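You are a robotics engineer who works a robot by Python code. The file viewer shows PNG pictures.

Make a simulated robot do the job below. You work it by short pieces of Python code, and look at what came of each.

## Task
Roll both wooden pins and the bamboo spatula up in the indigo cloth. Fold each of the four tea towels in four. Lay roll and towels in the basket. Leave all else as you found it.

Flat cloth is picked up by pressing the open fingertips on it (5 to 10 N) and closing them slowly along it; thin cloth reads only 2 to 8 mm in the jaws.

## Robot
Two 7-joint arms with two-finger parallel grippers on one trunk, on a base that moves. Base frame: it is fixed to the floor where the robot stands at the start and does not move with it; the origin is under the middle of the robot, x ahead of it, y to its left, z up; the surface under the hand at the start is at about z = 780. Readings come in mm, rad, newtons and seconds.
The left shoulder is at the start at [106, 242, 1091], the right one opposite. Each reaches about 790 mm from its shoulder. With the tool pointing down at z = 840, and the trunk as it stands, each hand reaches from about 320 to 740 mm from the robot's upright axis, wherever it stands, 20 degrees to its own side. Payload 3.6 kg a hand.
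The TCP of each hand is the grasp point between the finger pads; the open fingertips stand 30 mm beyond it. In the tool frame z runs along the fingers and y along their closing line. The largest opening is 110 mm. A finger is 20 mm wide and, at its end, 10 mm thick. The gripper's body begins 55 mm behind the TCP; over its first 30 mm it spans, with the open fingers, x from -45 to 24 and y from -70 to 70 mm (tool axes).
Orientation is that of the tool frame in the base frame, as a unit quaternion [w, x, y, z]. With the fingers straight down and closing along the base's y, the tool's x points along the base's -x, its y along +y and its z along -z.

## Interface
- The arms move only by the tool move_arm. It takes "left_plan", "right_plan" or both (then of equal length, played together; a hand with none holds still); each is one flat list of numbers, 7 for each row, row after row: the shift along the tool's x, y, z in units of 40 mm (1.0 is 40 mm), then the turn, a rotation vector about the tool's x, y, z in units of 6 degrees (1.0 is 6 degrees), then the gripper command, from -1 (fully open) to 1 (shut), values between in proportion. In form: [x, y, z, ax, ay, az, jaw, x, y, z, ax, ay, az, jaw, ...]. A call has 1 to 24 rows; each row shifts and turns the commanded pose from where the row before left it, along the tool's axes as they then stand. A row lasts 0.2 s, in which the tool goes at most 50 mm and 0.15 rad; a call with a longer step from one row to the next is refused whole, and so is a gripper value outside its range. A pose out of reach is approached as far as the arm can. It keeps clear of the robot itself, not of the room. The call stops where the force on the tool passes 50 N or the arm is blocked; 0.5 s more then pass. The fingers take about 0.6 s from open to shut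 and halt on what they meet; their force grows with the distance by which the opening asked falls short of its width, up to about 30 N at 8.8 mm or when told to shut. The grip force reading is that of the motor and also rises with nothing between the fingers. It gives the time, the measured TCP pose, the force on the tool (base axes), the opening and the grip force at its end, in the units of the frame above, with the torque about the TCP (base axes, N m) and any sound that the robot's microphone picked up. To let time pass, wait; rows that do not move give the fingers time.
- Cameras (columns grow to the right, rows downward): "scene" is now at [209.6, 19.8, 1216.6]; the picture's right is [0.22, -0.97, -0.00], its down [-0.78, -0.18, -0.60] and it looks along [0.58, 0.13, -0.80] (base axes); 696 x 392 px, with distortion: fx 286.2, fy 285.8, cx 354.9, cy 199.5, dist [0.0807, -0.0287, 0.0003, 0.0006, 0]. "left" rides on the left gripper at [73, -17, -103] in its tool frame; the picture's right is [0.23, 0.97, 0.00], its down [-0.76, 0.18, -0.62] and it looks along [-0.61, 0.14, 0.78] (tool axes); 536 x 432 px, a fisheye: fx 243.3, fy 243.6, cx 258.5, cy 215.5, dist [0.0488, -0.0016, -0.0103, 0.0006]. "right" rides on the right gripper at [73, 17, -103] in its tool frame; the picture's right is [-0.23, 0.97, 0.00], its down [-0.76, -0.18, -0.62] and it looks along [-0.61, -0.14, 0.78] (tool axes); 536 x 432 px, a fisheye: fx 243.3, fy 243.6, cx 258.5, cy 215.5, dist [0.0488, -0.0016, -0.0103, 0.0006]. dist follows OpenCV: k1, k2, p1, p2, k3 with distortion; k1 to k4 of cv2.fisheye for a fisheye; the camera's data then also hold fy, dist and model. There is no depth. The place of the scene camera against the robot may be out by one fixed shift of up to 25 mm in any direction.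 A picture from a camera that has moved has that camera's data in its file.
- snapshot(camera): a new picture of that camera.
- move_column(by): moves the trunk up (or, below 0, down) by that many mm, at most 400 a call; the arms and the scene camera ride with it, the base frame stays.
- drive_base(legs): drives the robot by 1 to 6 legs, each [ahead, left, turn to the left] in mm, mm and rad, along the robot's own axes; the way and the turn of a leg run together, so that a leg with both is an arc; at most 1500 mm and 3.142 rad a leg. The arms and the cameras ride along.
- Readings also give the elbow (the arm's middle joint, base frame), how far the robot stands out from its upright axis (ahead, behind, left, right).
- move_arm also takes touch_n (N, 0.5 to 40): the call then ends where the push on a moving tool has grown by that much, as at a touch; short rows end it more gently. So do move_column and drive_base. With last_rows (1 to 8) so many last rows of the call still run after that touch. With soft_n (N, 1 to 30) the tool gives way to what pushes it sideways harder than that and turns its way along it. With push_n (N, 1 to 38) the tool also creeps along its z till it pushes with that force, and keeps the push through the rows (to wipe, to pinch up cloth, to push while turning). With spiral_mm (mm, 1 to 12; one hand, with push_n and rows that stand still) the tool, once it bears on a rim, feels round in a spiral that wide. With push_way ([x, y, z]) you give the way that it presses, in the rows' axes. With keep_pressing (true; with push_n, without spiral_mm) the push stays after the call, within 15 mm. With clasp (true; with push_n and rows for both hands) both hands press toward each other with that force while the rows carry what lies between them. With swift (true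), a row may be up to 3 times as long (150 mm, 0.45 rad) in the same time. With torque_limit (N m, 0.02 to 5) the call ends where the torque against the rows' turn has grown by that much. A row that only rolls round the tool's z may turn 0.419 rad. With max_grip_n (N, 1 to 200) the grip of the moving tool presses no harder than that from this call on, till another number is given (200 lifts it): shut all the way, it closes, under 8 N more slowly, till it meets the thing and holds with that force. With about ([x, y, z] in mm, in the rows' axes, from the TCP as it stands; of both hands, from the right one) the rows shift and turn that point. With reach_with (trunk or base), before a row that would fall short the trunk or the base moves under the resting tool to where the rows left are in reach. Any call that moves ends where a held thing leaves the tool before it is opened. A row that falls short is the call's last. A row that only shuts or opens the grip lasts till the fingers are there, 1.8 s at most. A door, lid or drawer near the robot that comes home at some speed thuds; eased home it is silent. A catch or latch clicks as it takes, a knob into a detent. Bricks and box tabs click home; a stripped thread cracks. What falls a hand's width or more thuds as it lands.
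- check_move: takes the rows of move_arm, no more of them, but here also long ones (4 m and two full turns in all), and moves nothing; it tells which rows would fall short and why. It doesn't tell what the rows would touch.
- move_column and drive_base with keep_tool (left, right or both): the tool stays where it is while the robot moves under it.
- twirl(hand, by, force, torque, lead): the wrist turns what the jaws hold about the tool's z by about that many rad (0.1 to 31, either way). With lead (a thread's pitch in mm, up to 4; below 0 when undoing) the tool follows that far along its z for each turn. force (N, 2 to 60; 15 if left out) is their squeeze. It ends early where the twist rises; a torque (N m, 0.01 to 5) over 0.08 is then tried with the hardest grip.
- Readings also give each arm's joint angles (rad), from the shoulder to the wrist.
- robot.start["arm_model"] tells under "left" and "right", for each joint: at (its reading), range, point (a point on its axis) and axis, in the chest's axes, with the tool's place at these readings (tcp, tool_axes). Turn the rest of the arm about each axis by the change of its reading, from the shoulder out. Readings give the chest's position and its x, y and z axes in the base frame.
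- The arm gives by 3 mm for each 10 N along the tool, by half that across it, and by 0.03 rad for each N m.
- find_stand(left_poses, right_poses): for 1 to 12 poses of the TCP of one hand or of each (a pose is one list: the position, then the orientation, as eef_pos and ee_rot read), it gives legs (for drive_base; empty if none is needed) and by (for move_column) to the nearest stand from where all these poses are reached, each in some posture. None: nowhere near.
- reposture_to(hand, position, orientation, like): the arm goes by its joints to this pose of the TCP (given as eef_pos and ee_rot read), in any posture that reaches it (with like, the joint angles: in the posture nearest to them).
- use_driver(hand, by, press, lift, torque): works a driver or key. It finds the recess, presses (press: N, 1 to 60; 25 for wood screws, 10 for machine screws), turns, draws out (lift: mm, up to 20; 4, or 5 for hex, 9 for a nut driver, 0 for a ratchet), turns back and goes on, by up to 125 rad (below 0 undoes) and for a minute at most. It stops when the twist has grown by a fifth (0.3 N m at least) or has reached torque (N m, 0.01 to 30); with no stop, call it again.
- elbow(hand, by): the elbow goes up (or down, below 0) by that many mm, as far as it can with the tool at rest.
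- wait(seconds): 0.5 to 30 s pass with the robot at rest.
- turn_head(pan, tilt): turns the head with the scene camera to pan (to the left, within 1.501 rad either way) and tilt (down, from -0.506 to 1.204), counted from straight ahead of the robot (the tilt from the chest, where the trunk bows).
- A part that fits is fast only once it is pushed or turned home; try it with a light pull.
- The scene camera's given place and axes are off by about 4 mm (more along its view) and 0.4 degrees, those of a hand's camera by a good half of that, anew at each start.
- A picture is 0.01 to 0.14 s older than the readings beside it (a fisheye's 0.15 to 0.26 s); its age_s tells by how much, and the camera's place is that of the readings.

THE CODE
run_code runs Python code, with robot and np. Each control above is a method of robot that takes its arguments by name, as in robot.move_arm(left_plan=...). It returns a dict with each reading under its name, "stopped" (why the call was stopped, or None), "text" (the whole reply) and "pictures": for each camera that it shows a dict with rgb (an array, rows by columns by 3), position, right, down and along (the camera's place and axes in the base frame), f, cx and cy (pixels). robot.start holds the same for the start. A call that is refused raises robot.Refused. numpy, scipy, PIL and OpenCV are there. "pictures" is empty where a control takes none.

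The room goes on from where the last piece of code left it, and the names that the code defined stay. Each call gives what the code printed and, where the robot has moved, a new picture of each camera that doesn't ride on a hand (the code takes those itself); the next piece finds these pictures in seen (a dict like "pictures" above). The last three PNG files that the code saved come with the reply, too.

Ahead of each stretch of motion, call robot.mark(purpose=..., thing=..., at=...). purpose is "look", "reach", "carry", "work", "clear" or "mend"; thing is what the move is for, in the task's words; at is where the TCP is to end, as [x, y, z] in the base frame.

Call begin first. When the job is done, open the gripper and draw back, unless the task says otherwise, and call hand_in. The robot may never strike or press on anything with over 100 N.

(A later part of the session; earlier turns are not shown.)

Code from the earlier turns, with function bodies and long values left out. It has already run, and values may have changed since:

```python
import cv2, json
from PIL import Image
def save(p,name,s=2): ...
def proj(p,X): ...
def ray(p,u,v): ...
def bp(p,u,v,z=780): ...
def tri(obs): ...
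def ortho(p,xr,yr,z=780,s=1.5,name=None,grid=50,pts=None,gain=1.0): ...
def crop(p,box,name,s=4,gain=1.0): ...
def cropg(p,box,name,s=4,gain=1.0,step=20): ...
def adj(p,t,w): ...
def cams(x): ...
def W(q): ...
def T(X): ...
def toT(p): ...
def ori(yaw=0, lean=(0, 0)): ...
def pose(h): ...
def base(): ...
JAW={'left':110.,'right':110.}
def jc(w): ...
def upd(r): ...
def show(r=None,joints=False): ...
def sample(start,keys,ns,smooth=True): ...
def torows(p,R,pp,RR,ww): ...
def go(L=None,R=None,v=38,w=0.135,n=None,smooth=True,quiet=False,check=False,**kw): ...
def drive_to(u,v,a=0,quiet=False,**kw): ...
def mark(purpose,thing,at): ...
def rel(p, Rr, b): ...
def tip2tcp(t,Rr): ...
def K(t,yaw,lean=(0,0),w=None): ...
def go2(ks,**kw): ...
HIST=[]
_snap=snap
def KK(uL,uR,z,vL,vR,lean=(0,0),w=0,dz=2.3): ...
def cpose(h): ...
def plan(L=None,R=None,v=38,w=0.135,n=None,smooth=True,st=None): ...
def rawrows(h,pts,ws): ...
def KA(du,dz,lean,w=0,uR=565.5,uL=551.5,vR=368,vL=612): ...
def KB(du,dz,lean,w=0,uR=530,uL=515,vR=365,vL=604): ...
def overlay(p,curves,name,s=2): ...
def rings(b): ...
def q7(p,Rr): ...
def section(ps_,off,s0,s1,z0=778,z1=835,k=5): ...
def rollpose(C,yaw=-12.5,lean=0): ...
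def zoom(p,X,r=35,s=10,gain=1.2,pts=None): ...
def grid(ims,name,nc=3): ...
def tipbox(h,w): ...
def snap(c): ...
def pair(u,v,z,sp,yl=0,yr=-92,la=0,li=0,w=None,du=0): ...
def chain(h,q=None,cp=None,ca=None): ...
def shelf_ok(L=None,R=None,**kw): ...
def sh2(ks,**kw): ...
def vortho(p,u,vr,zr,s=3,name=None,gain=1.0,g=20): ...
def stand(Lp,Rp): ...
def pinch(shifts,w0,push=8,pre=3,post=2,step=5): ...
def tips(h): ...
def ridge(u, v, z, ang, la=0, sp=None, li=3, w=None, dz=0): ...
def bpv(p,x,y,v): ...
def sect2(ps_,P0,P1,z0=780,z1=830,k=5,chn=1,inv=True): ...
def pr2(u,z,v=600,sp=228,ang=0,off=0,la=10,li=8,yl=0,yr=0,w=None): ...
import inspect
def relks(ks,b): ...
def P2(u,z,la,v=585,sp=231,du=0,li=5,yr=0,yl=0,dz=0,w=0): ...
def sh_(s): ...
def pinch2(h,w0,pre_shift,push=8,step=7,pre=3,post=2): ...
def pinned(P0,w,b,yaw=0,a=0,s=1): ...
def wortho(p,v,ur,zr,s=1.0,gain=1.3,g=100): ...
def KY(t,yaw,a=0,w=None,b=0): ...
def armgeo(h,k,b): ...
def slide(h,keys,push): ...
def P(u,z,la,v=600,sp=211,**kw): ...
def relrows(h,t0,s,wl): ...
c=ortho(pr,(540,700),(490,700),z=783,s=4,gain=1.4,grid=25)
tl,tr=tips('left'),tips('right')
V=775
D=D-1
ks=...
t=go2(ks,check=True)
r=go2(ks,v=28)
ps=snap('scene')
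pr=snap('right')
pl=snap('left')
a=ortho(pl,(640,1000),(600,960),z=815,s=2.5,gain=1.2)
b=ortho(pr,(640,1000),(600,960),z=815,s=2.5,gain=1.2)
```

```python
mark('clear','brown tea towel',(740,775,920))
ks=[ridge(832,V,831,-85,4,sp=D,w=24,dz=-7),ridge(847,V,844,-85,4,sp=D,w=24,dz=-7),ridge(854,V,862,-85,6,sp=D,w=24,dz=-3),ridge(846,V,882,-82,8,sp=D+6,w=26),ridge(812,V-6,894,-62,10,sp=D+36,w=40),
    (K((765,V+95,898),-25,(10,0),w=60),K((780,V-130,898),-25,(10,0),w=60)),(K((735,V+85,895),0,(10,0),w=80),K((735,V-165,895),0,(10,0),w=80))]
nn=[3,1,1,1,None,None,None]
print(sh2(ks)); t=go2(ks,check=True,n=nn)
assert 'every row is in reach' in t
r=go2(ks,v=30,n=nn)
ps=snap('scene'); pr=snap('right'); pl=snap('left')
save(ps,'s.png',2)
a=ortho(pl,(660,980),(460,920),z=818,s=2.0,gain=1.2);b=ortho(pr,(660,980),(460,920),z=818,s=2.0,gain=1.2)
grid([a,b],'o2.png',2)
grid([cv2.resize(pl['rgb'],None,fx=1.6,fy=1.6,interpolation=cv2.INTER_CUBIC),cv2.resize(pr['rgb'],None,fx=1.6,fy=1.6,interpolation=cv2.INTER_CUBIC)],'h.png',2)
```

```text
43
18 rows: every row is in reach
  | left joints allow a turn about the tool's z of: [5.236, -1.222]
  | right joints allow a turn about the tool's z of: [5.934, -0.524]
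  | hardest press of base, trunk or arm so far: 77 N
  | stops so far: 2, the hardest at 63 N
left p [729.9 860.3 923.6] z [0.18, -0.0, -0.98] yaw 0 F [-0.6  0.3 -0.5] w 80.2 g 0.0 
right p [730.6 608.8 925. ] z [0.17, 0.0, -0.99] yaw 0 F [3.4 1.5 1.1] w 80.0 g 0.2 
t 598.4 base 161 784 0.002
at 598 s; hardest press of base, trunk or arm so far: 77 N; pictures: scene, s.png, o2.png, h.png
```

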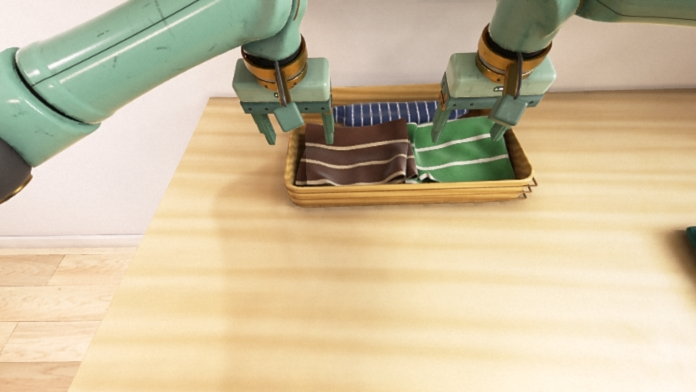

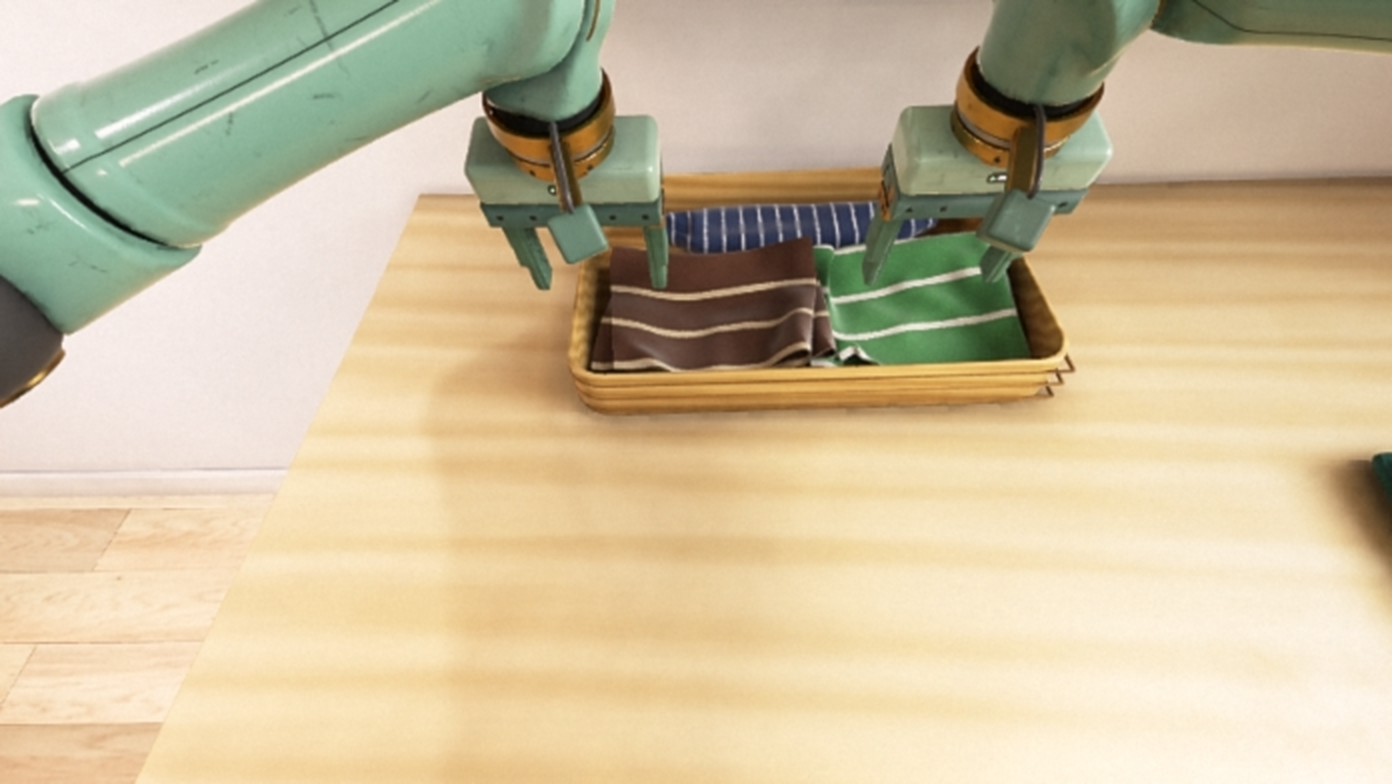

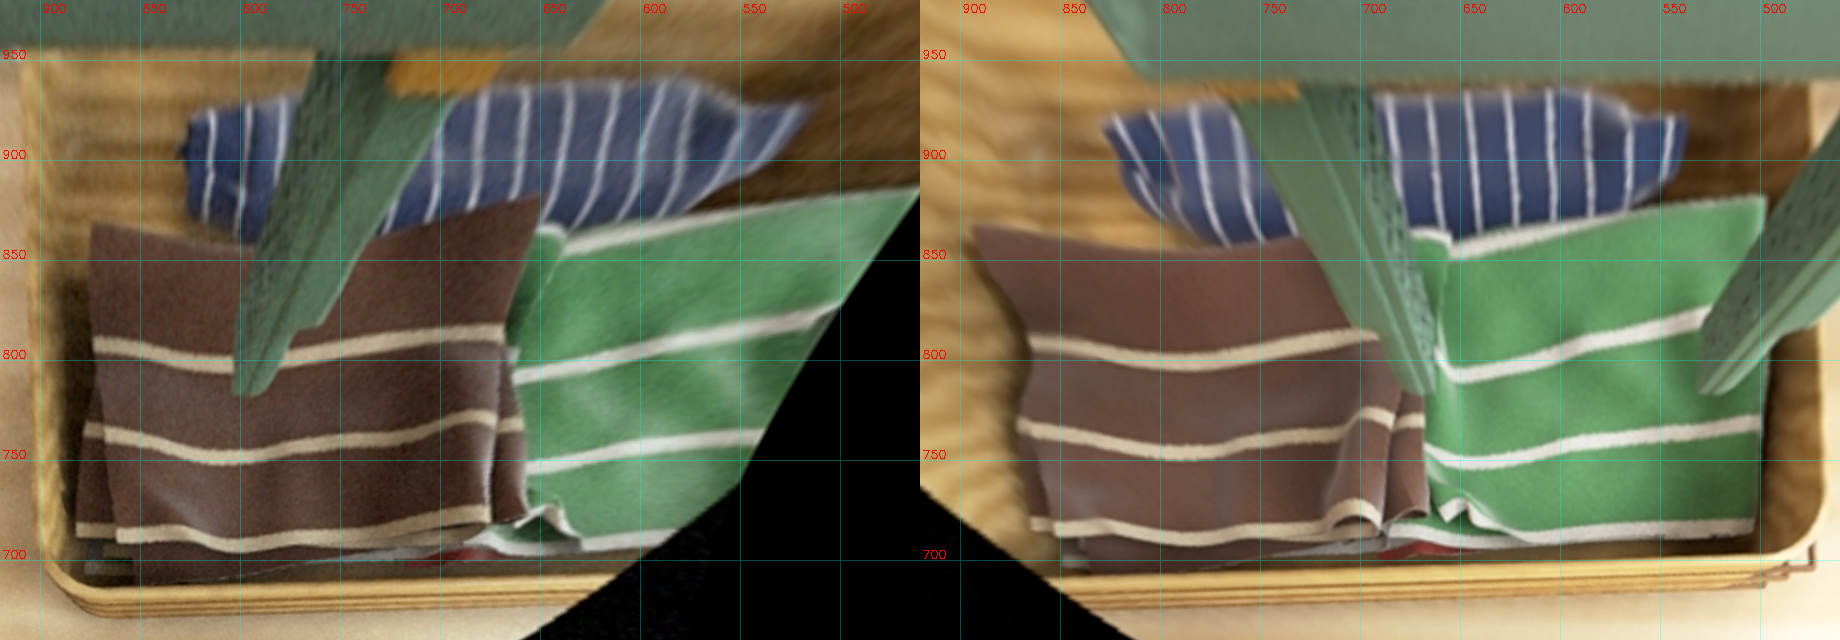

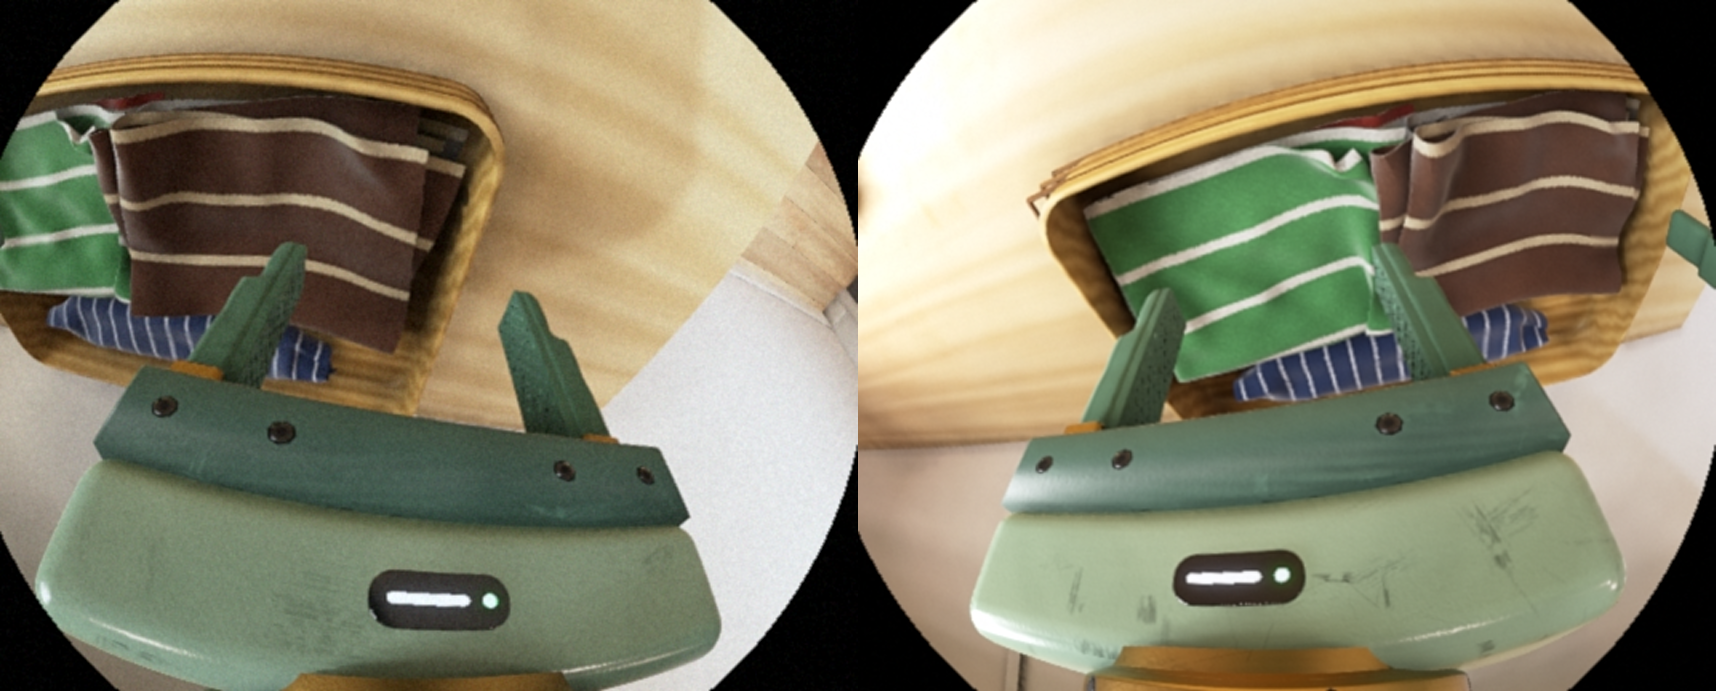

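```python
def T2(a,b): X,e=tri([a,b]); return np.round(X),np.round(e,1)
def opx(p,u,v,z): return (p,*proj(p,np.array([u,v,z],float)))
print('brown far-left',T2(opx(pl,868,874,818),opx(pr,867,893,818)))
print('brown far-right',T2(opx(pl,886,651,818),(ps,406,118.5)))
print('brown near-left top corner',T2(opx(pl,710,862,818),opx(pr,716,865,818)))
print('brown stripe1 left',T2(opx(pl,765,869,818),opx(pr,767,870,818)))
print('brown stripe2 left',T2(opx(pl,808,873,818),opx(pr,809,865,818)))
print('brown stripe1 right',T2(opx(pl,769,672,818),opx(pr,770,683,818)))
print('brown near-right',T2(opx(pl,722,676,818),opx(pr,718,690,818)))
print('green far-left',T2(opx(pl,865,640,818),opx(pr,860,654,818)))
print('green far-right',T2(opx(pl,886,460,818),opx(pr,881,498,818)))
a=zoom(pl,(850,780,830),r=110,s=4,gain=1.4); b=zoom(pr,(850,700,830),r=110,s=4,gain=1.4); grid([a,b],'z.png',2)
```

```text
brown far-left (array([849., 872., 834.]), array([0.1, 0.1]))
brown far-right (array([853., 677., 843.]), array([0.9, 0.9]))
brown near-left top corner (array([712., 862., 820.]), array([2.8, 2.8]))
brown stripe1 left (array([766., 869., 818.]), array([0.9, 0.9]))
brown stripe2 left (array([815., 874., 810.]), array([0.3, 0.3]))
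brown stripe1 right (array([763., 680., 827.]), array([0.5, 0.5]))
brown near-right (array([715., 686., 829.]), array([1.6, 1.6]))
green far-left (array([850., 653., 829.]), array([1.4, 1.4]))
green far-right (array([850., 515., 844.]), array([1.1, 1.1]))
at 598 s; hardest press of base, trunk or arm so far: 77 N; pictures: z.png
```

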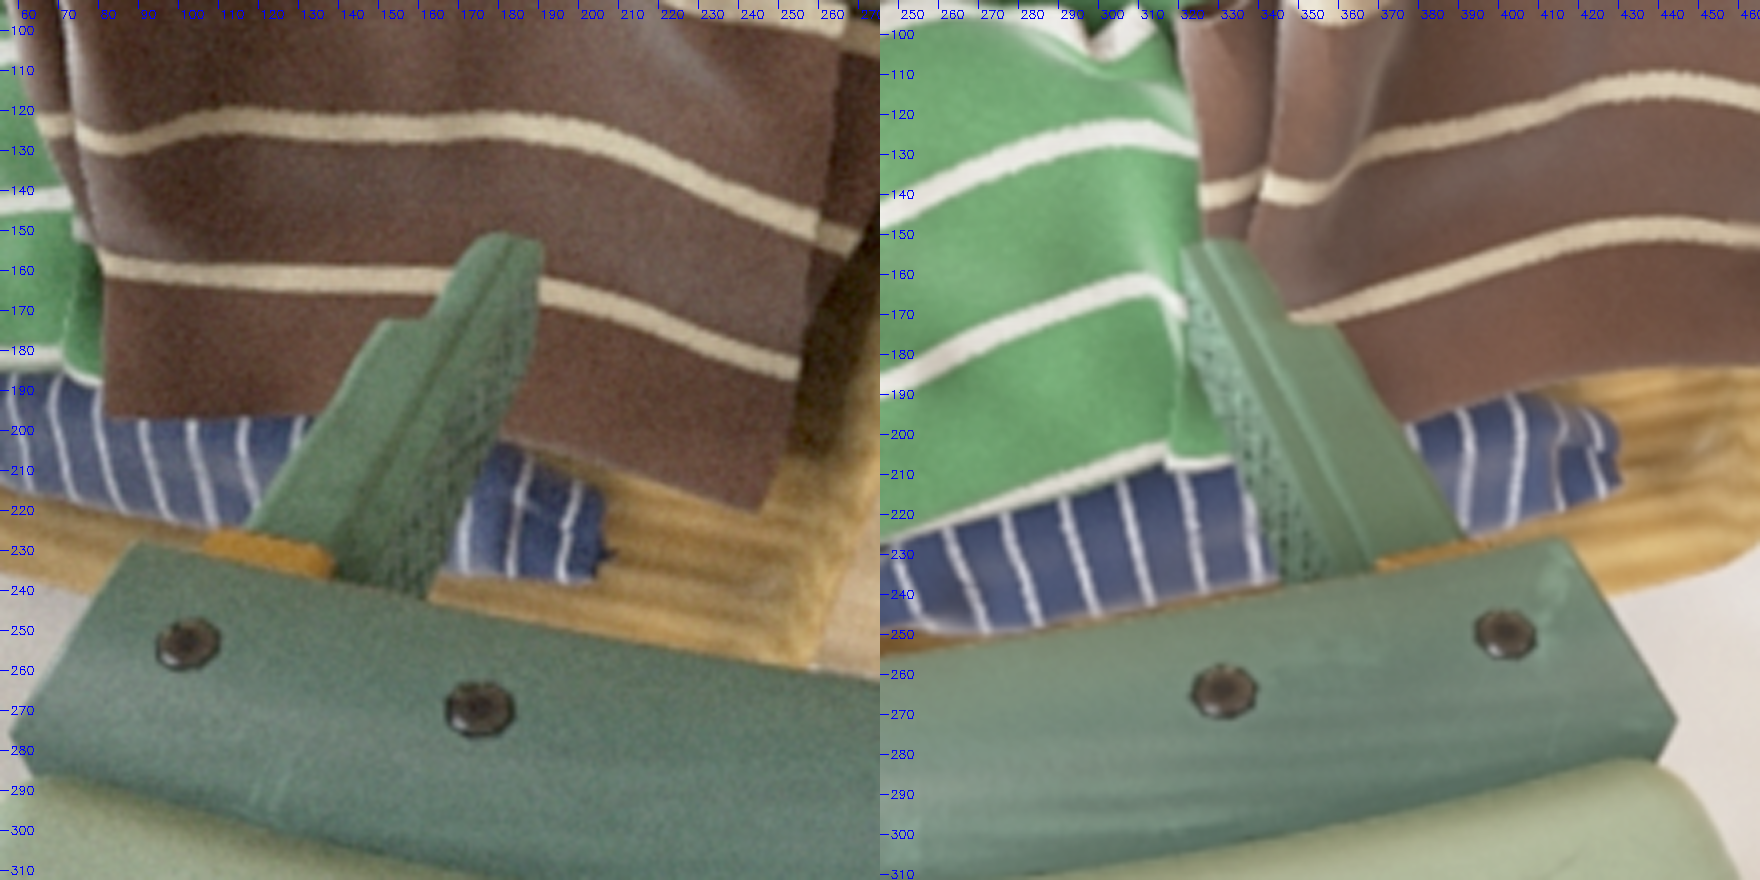

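```python
mark('work','folded tea towels',(836,675,838))
L=[K((815,780,872),0,(14,0),w=104),K((838,770,852),2,(14,0),w=108),K((840,770,811),2,(14,0),w=108)]
R=[K((818,588,874),0,(8,0),w=104),K((838,584,854),2,(5,0),w=108),K((840,584,809),2,(5,0),w=108)]
print(shelf_ok(L,R)); t=go(L=L,R=R,check=True)
assert 'every row is in reach' in t
r=go(L=L,R=R,v=28,n=[None,2,4])
ps=snap('scene'); save(ps,'s.png',2)
```

```text
51
7 rows: every row is in reach
  | left joints allow a turn about the tool's z of: [4.363, -1.571]
  | right joints allow a turn about the tool's z of: [6.109, 0.0]
  | hardest press of base, trunk or arm so far: 77 N
  | stops so far: 2, the hardest at 63 N
left p [832.4 769.8 840.3] z [0.24, 0.0, -0.97] yaw 2 F [-0.4  0.2  0.4] w 108.4 g 0.1 
right p [837.3 583.6 839.4] z [0.09, -0.0, -1.0] yaw 2 F [3.3 1.3 1.7] w 108.0 g 0.1 
t 601.2 base 161 784 0.002
at 601 s; hardest press of base, trunk or arm so far: 77 N; pictures: scene, s.png
```

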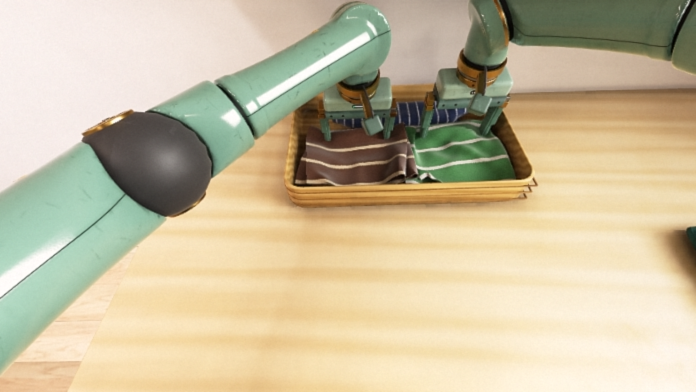

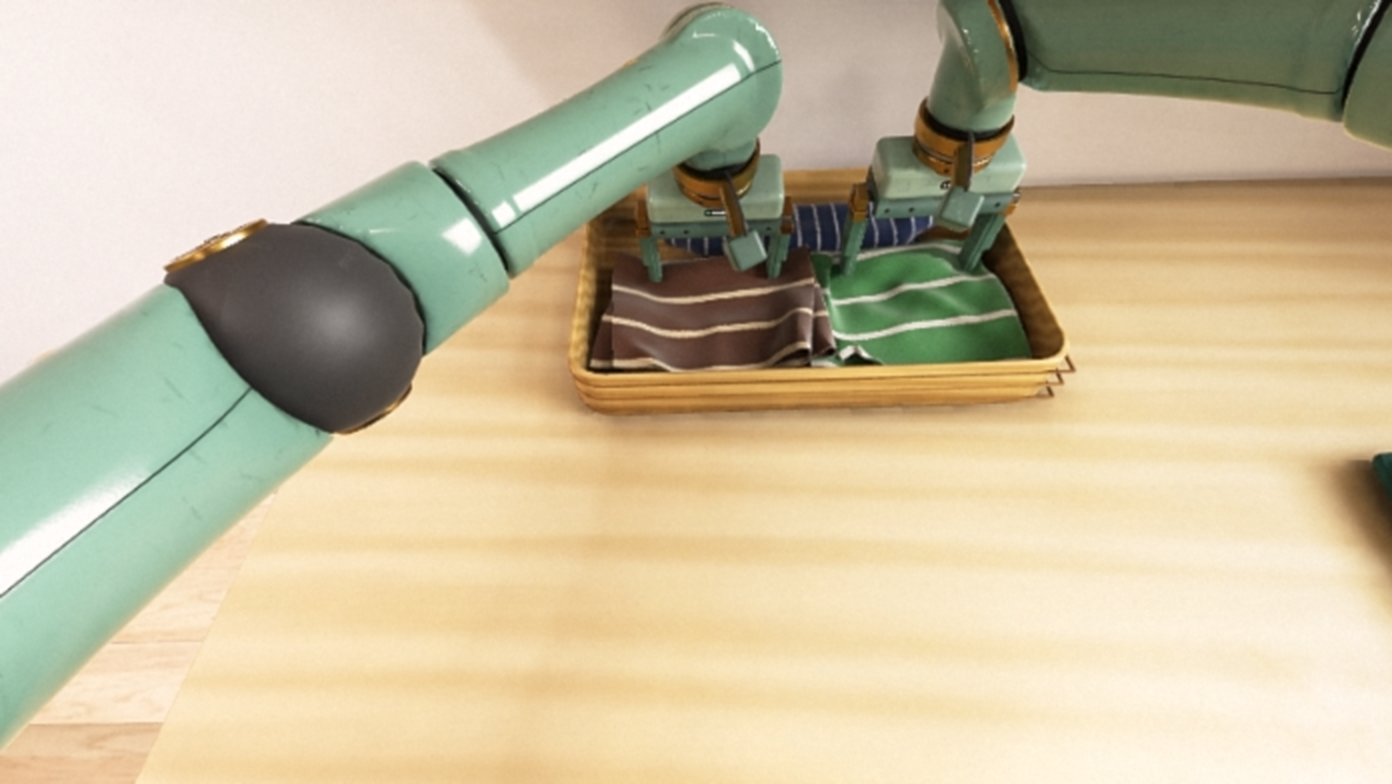

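```python
r=go(L=[K((840,770,804),2,(14,0),w=108)],R=[K((840,584,802),2,(5,0),w=108)],n=[2])
mark('clear','folded tea towels',(620,760,950))
L=[K((838,770,855),2,(14,0),w=110),K((790,800,885),0,(15,0),w=110),K((630,905,925),0,(16,0),w=110)]
R=[K((838,584,855),2,(5,0),w=110),K((790,582,885),0,(12,0),w=110),K((630,580,925),0,(16,0),w=110)]
print(shelf_ok(L,R)); t=go(L=L,R=R,check=True)
assert 'every row is in reach' in t
r=go(L=L,R=R,v=32)
ps=snap('scene'); pr=snap('right'); pl=snap('left')
save(ps,'s.png',2)
a=ortho(pl,(660,980),(460,920),z=818,s=2.0,gain=1.2);b=ortho(pr,(660,980),(460,920),z=818,s=2.0,gain=1.2)
c=ortho(ps,(660,980),(460,920),z=818,s=2.0,gain=1.2)
grid([a,b,c],'o2.png',2)
grid([cv2.resize(pl['rgb'],None,fx=1.6,fy=1.6,interpolation=cv2.INTER_CUBIC),cv2.resize(pr['rgb'],None,fx=1.6,fy=1.6,interpolation=cv2.INTER_CUBIC)],'h.png',2)
```

```text
| left joints allow a turn about the tool's z of: [4.363, -1.571]
  | right joints allow a turn about the tool's z of: [6.109, 0.0]
  | hardest press of base, trunk or arm so far: 77 N
  | stops so far: 2, the hardest at 63 N
left p [832.3 769.5 833.8] z [0.24, -0.0, -0.97] yaw 2 F [-1.2  0.1  1.8] w 108.4 g 0.1 
right p [837.7 584.4 832.3] z [0.08, -0.0, -1.0] yaw 2 F [3.5 0.9 2.4] w 108.0 g 0.0 
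t 602.3 base 161 784 0.002
40
10 rows: every row is in reach
  | left joints allow a turn about the tool's z of: [5.585, -0.873]
  | right joints allow a turn about the tool's z of: [5.76, -0.873]
  | hardest press of base, trunk or arm so far: 77 N
  | stops so far: 2, the hardest at 63 N
left p [622.8 905.5 954.1] z [0.28, 0.0, -0.96] yaw -0 F [-0.3  0.2 -0.6] w 108.4 g 0.0 
right p [621.3 579.4 952.8] z [0.28, 0.0, -0.96] yaw 0 F [3.5 0.7 1.4] w 108.0 g 0.2 
t 605.3 base 161 784 0.002
at 605 s; hardest press of base, trunk or arm so far: 77 N; pictures: scene, s.png, o2.png, h.png
```

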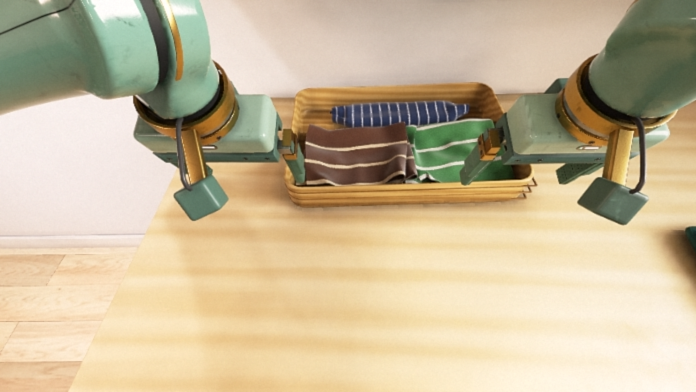

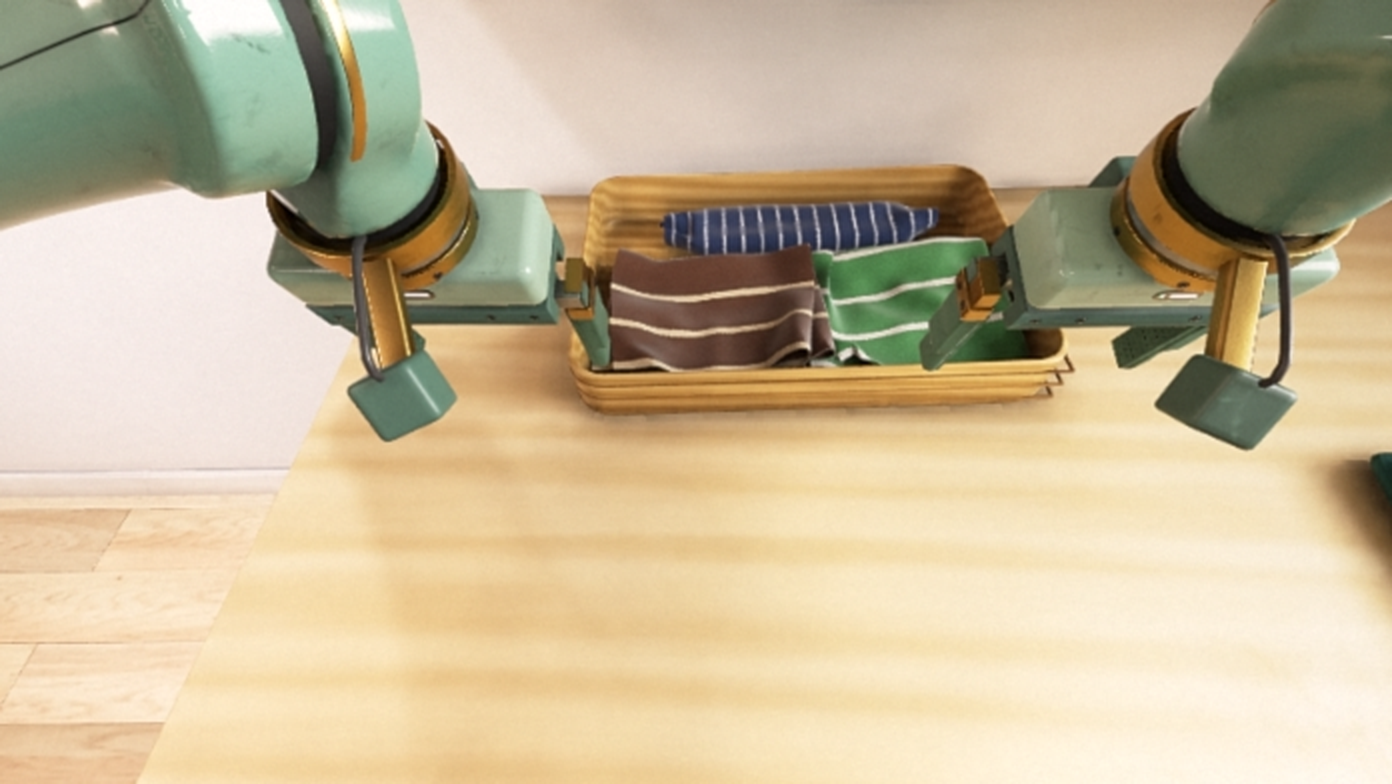

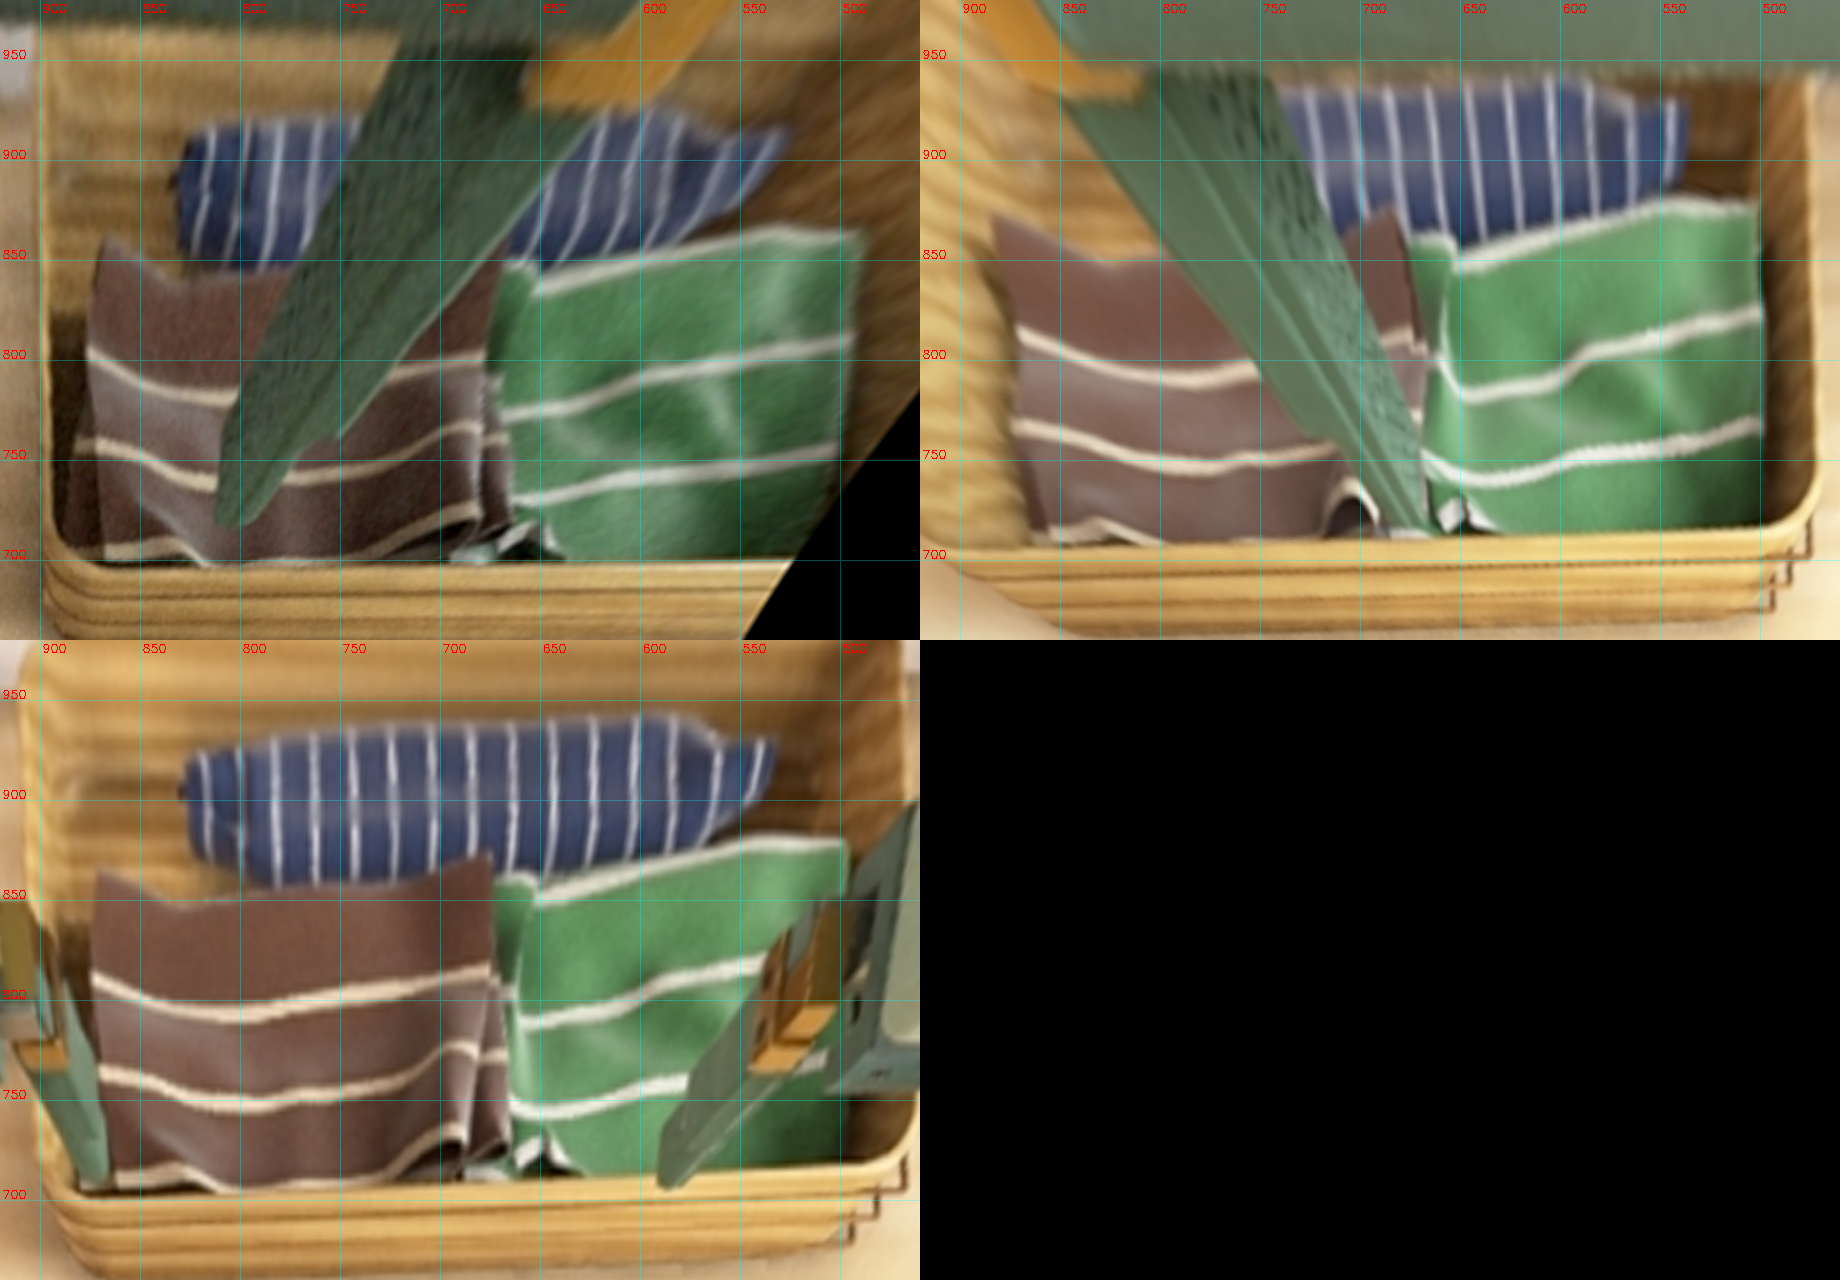

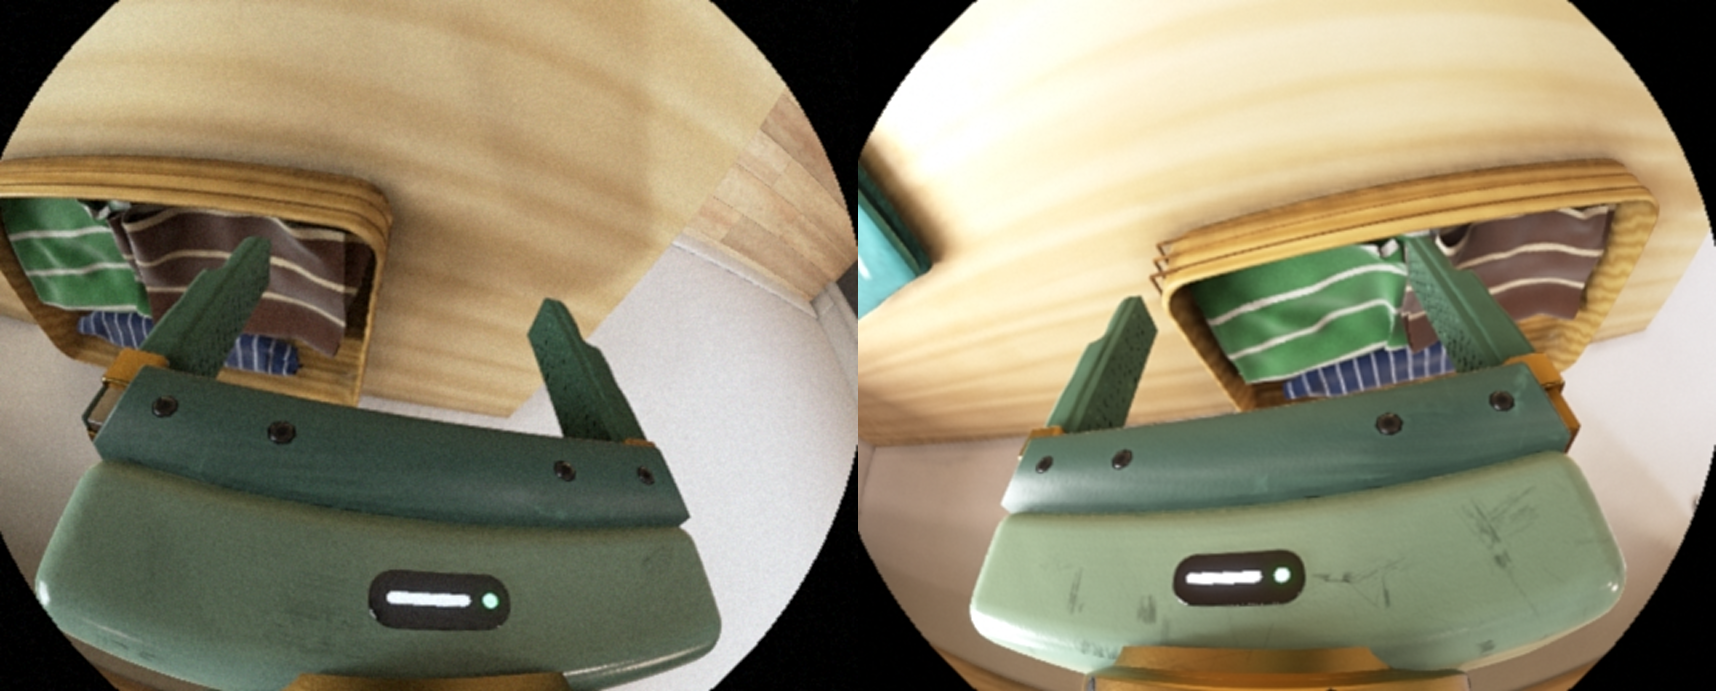

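```python
p0=dict(robot.start['pictures']['scene'])
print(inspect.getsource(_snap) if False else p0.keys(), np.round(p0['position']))
for k in ('position','right','down','along'): p0[k]=T(np.array(p0[k],float))
i549=[i for i,(c,t,p) in enumerate(HIST) if c=='scene' and 519<t<520.5][0]
i559=[i for i,(c,t,p) in enumerate(HIST) if c=='scene' and 566<t<567.5][0]
a=ortho(p0,(380,1020),(-620,950),z=815,s=1.15,grid=100); b=ortho(HIST[i549][2],(380,1020),(-620,950),z=815,s=1.15,grid=100); c=ortho(HIST[i559][2],(380,1020),(-620,950),z=815,s=1.15,grid=100)
grid([a,b],'cmp.png',1); Image.fromarray(c).save('cmp2.png')
```

```text
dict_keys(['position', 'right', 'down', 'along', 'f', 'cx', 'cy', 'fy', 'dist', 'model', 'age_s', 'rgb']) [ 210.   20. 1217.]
at 605 s; hardest press of base, trunk or arm so far: 77 N; pictures: cmp.png, cmp2.png
```

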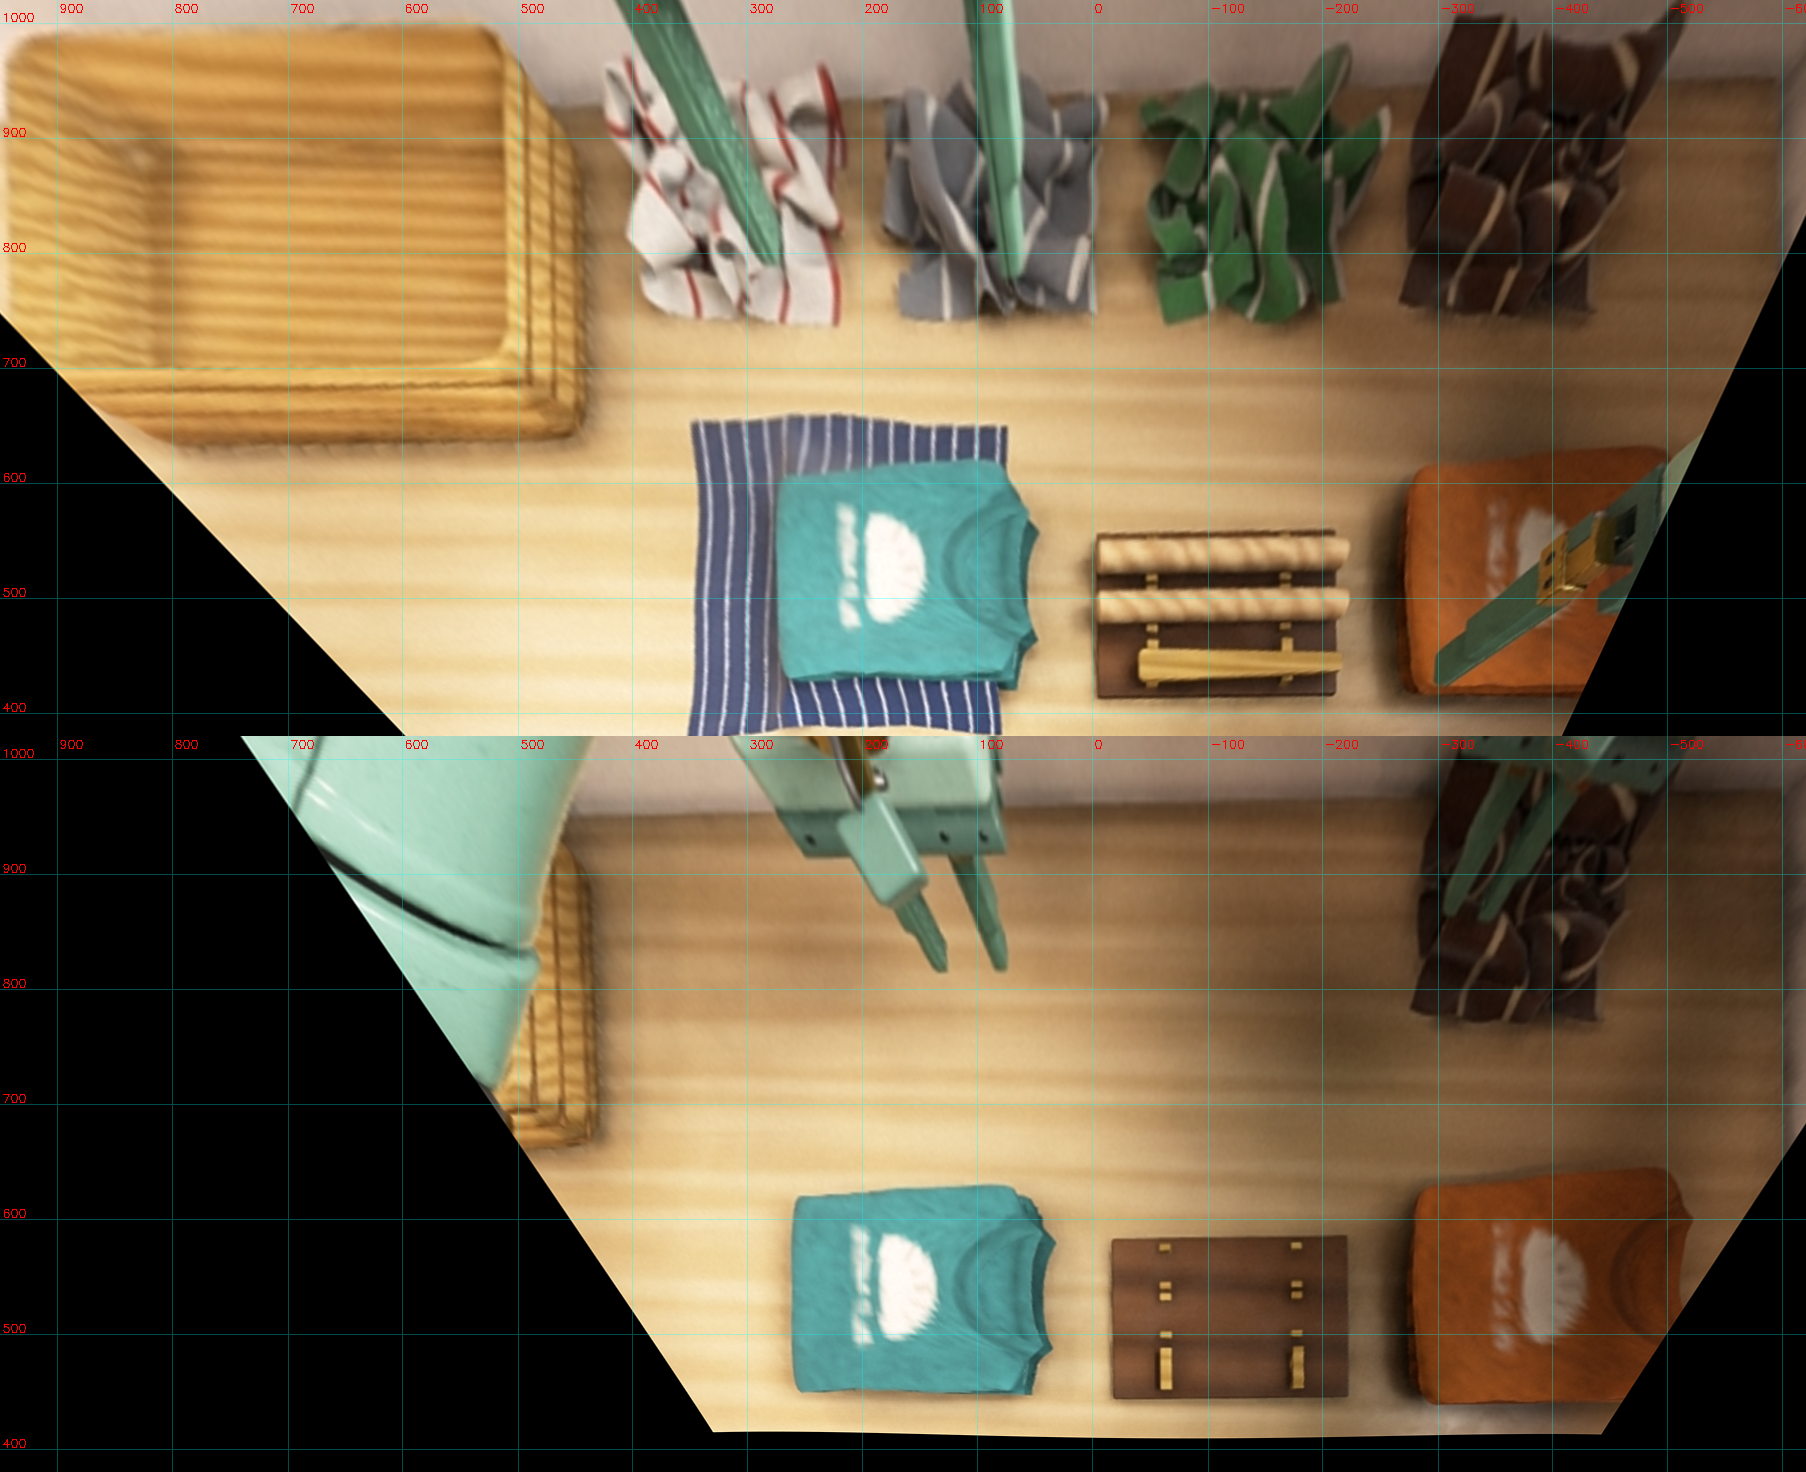

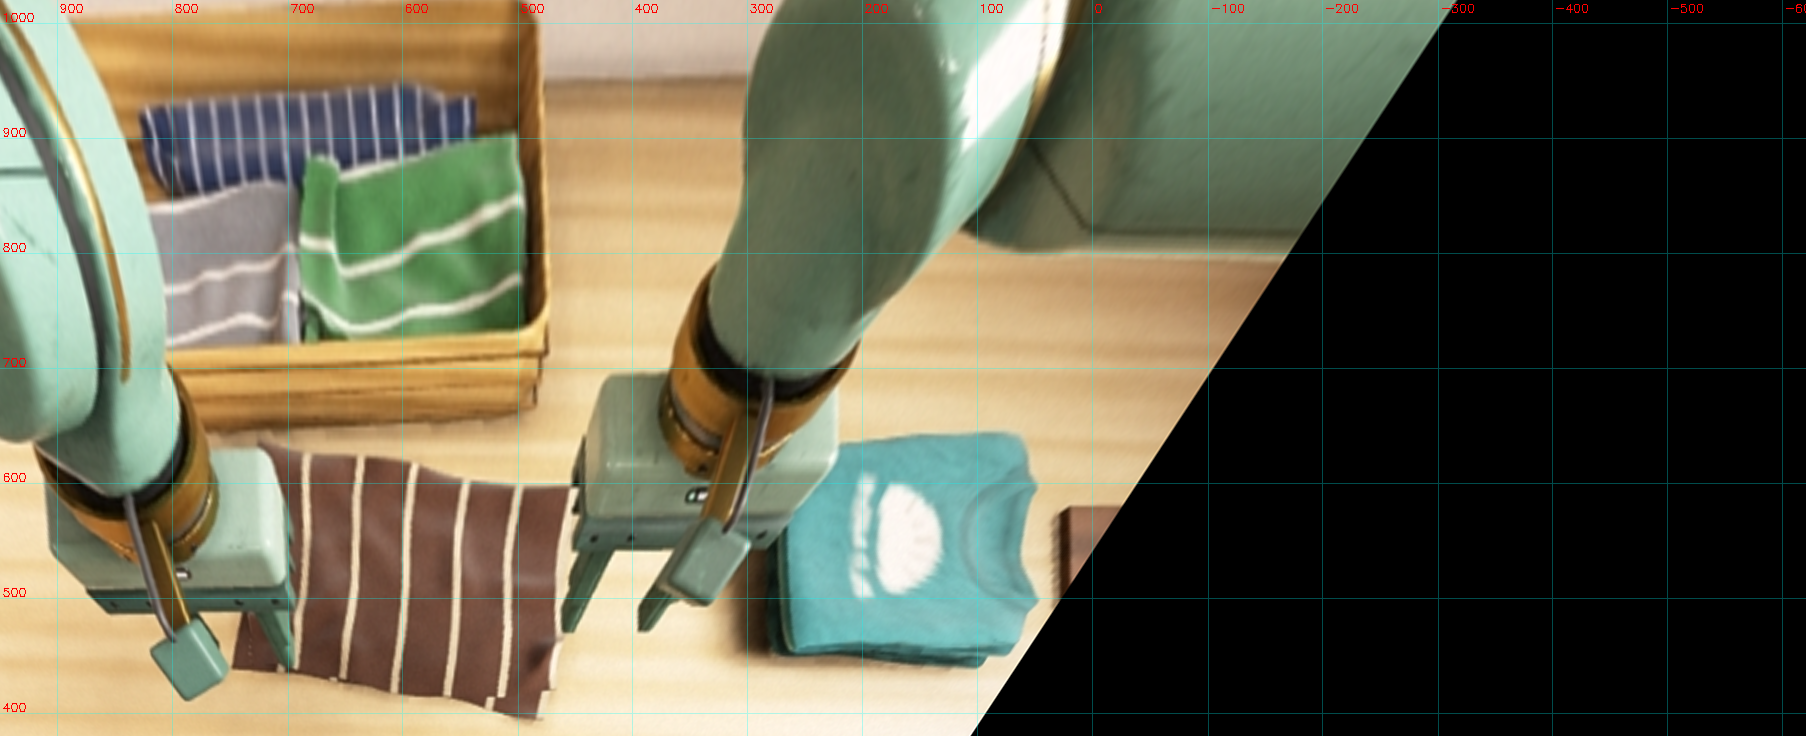

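Request:
hand_in()

```text
Handed in.
```

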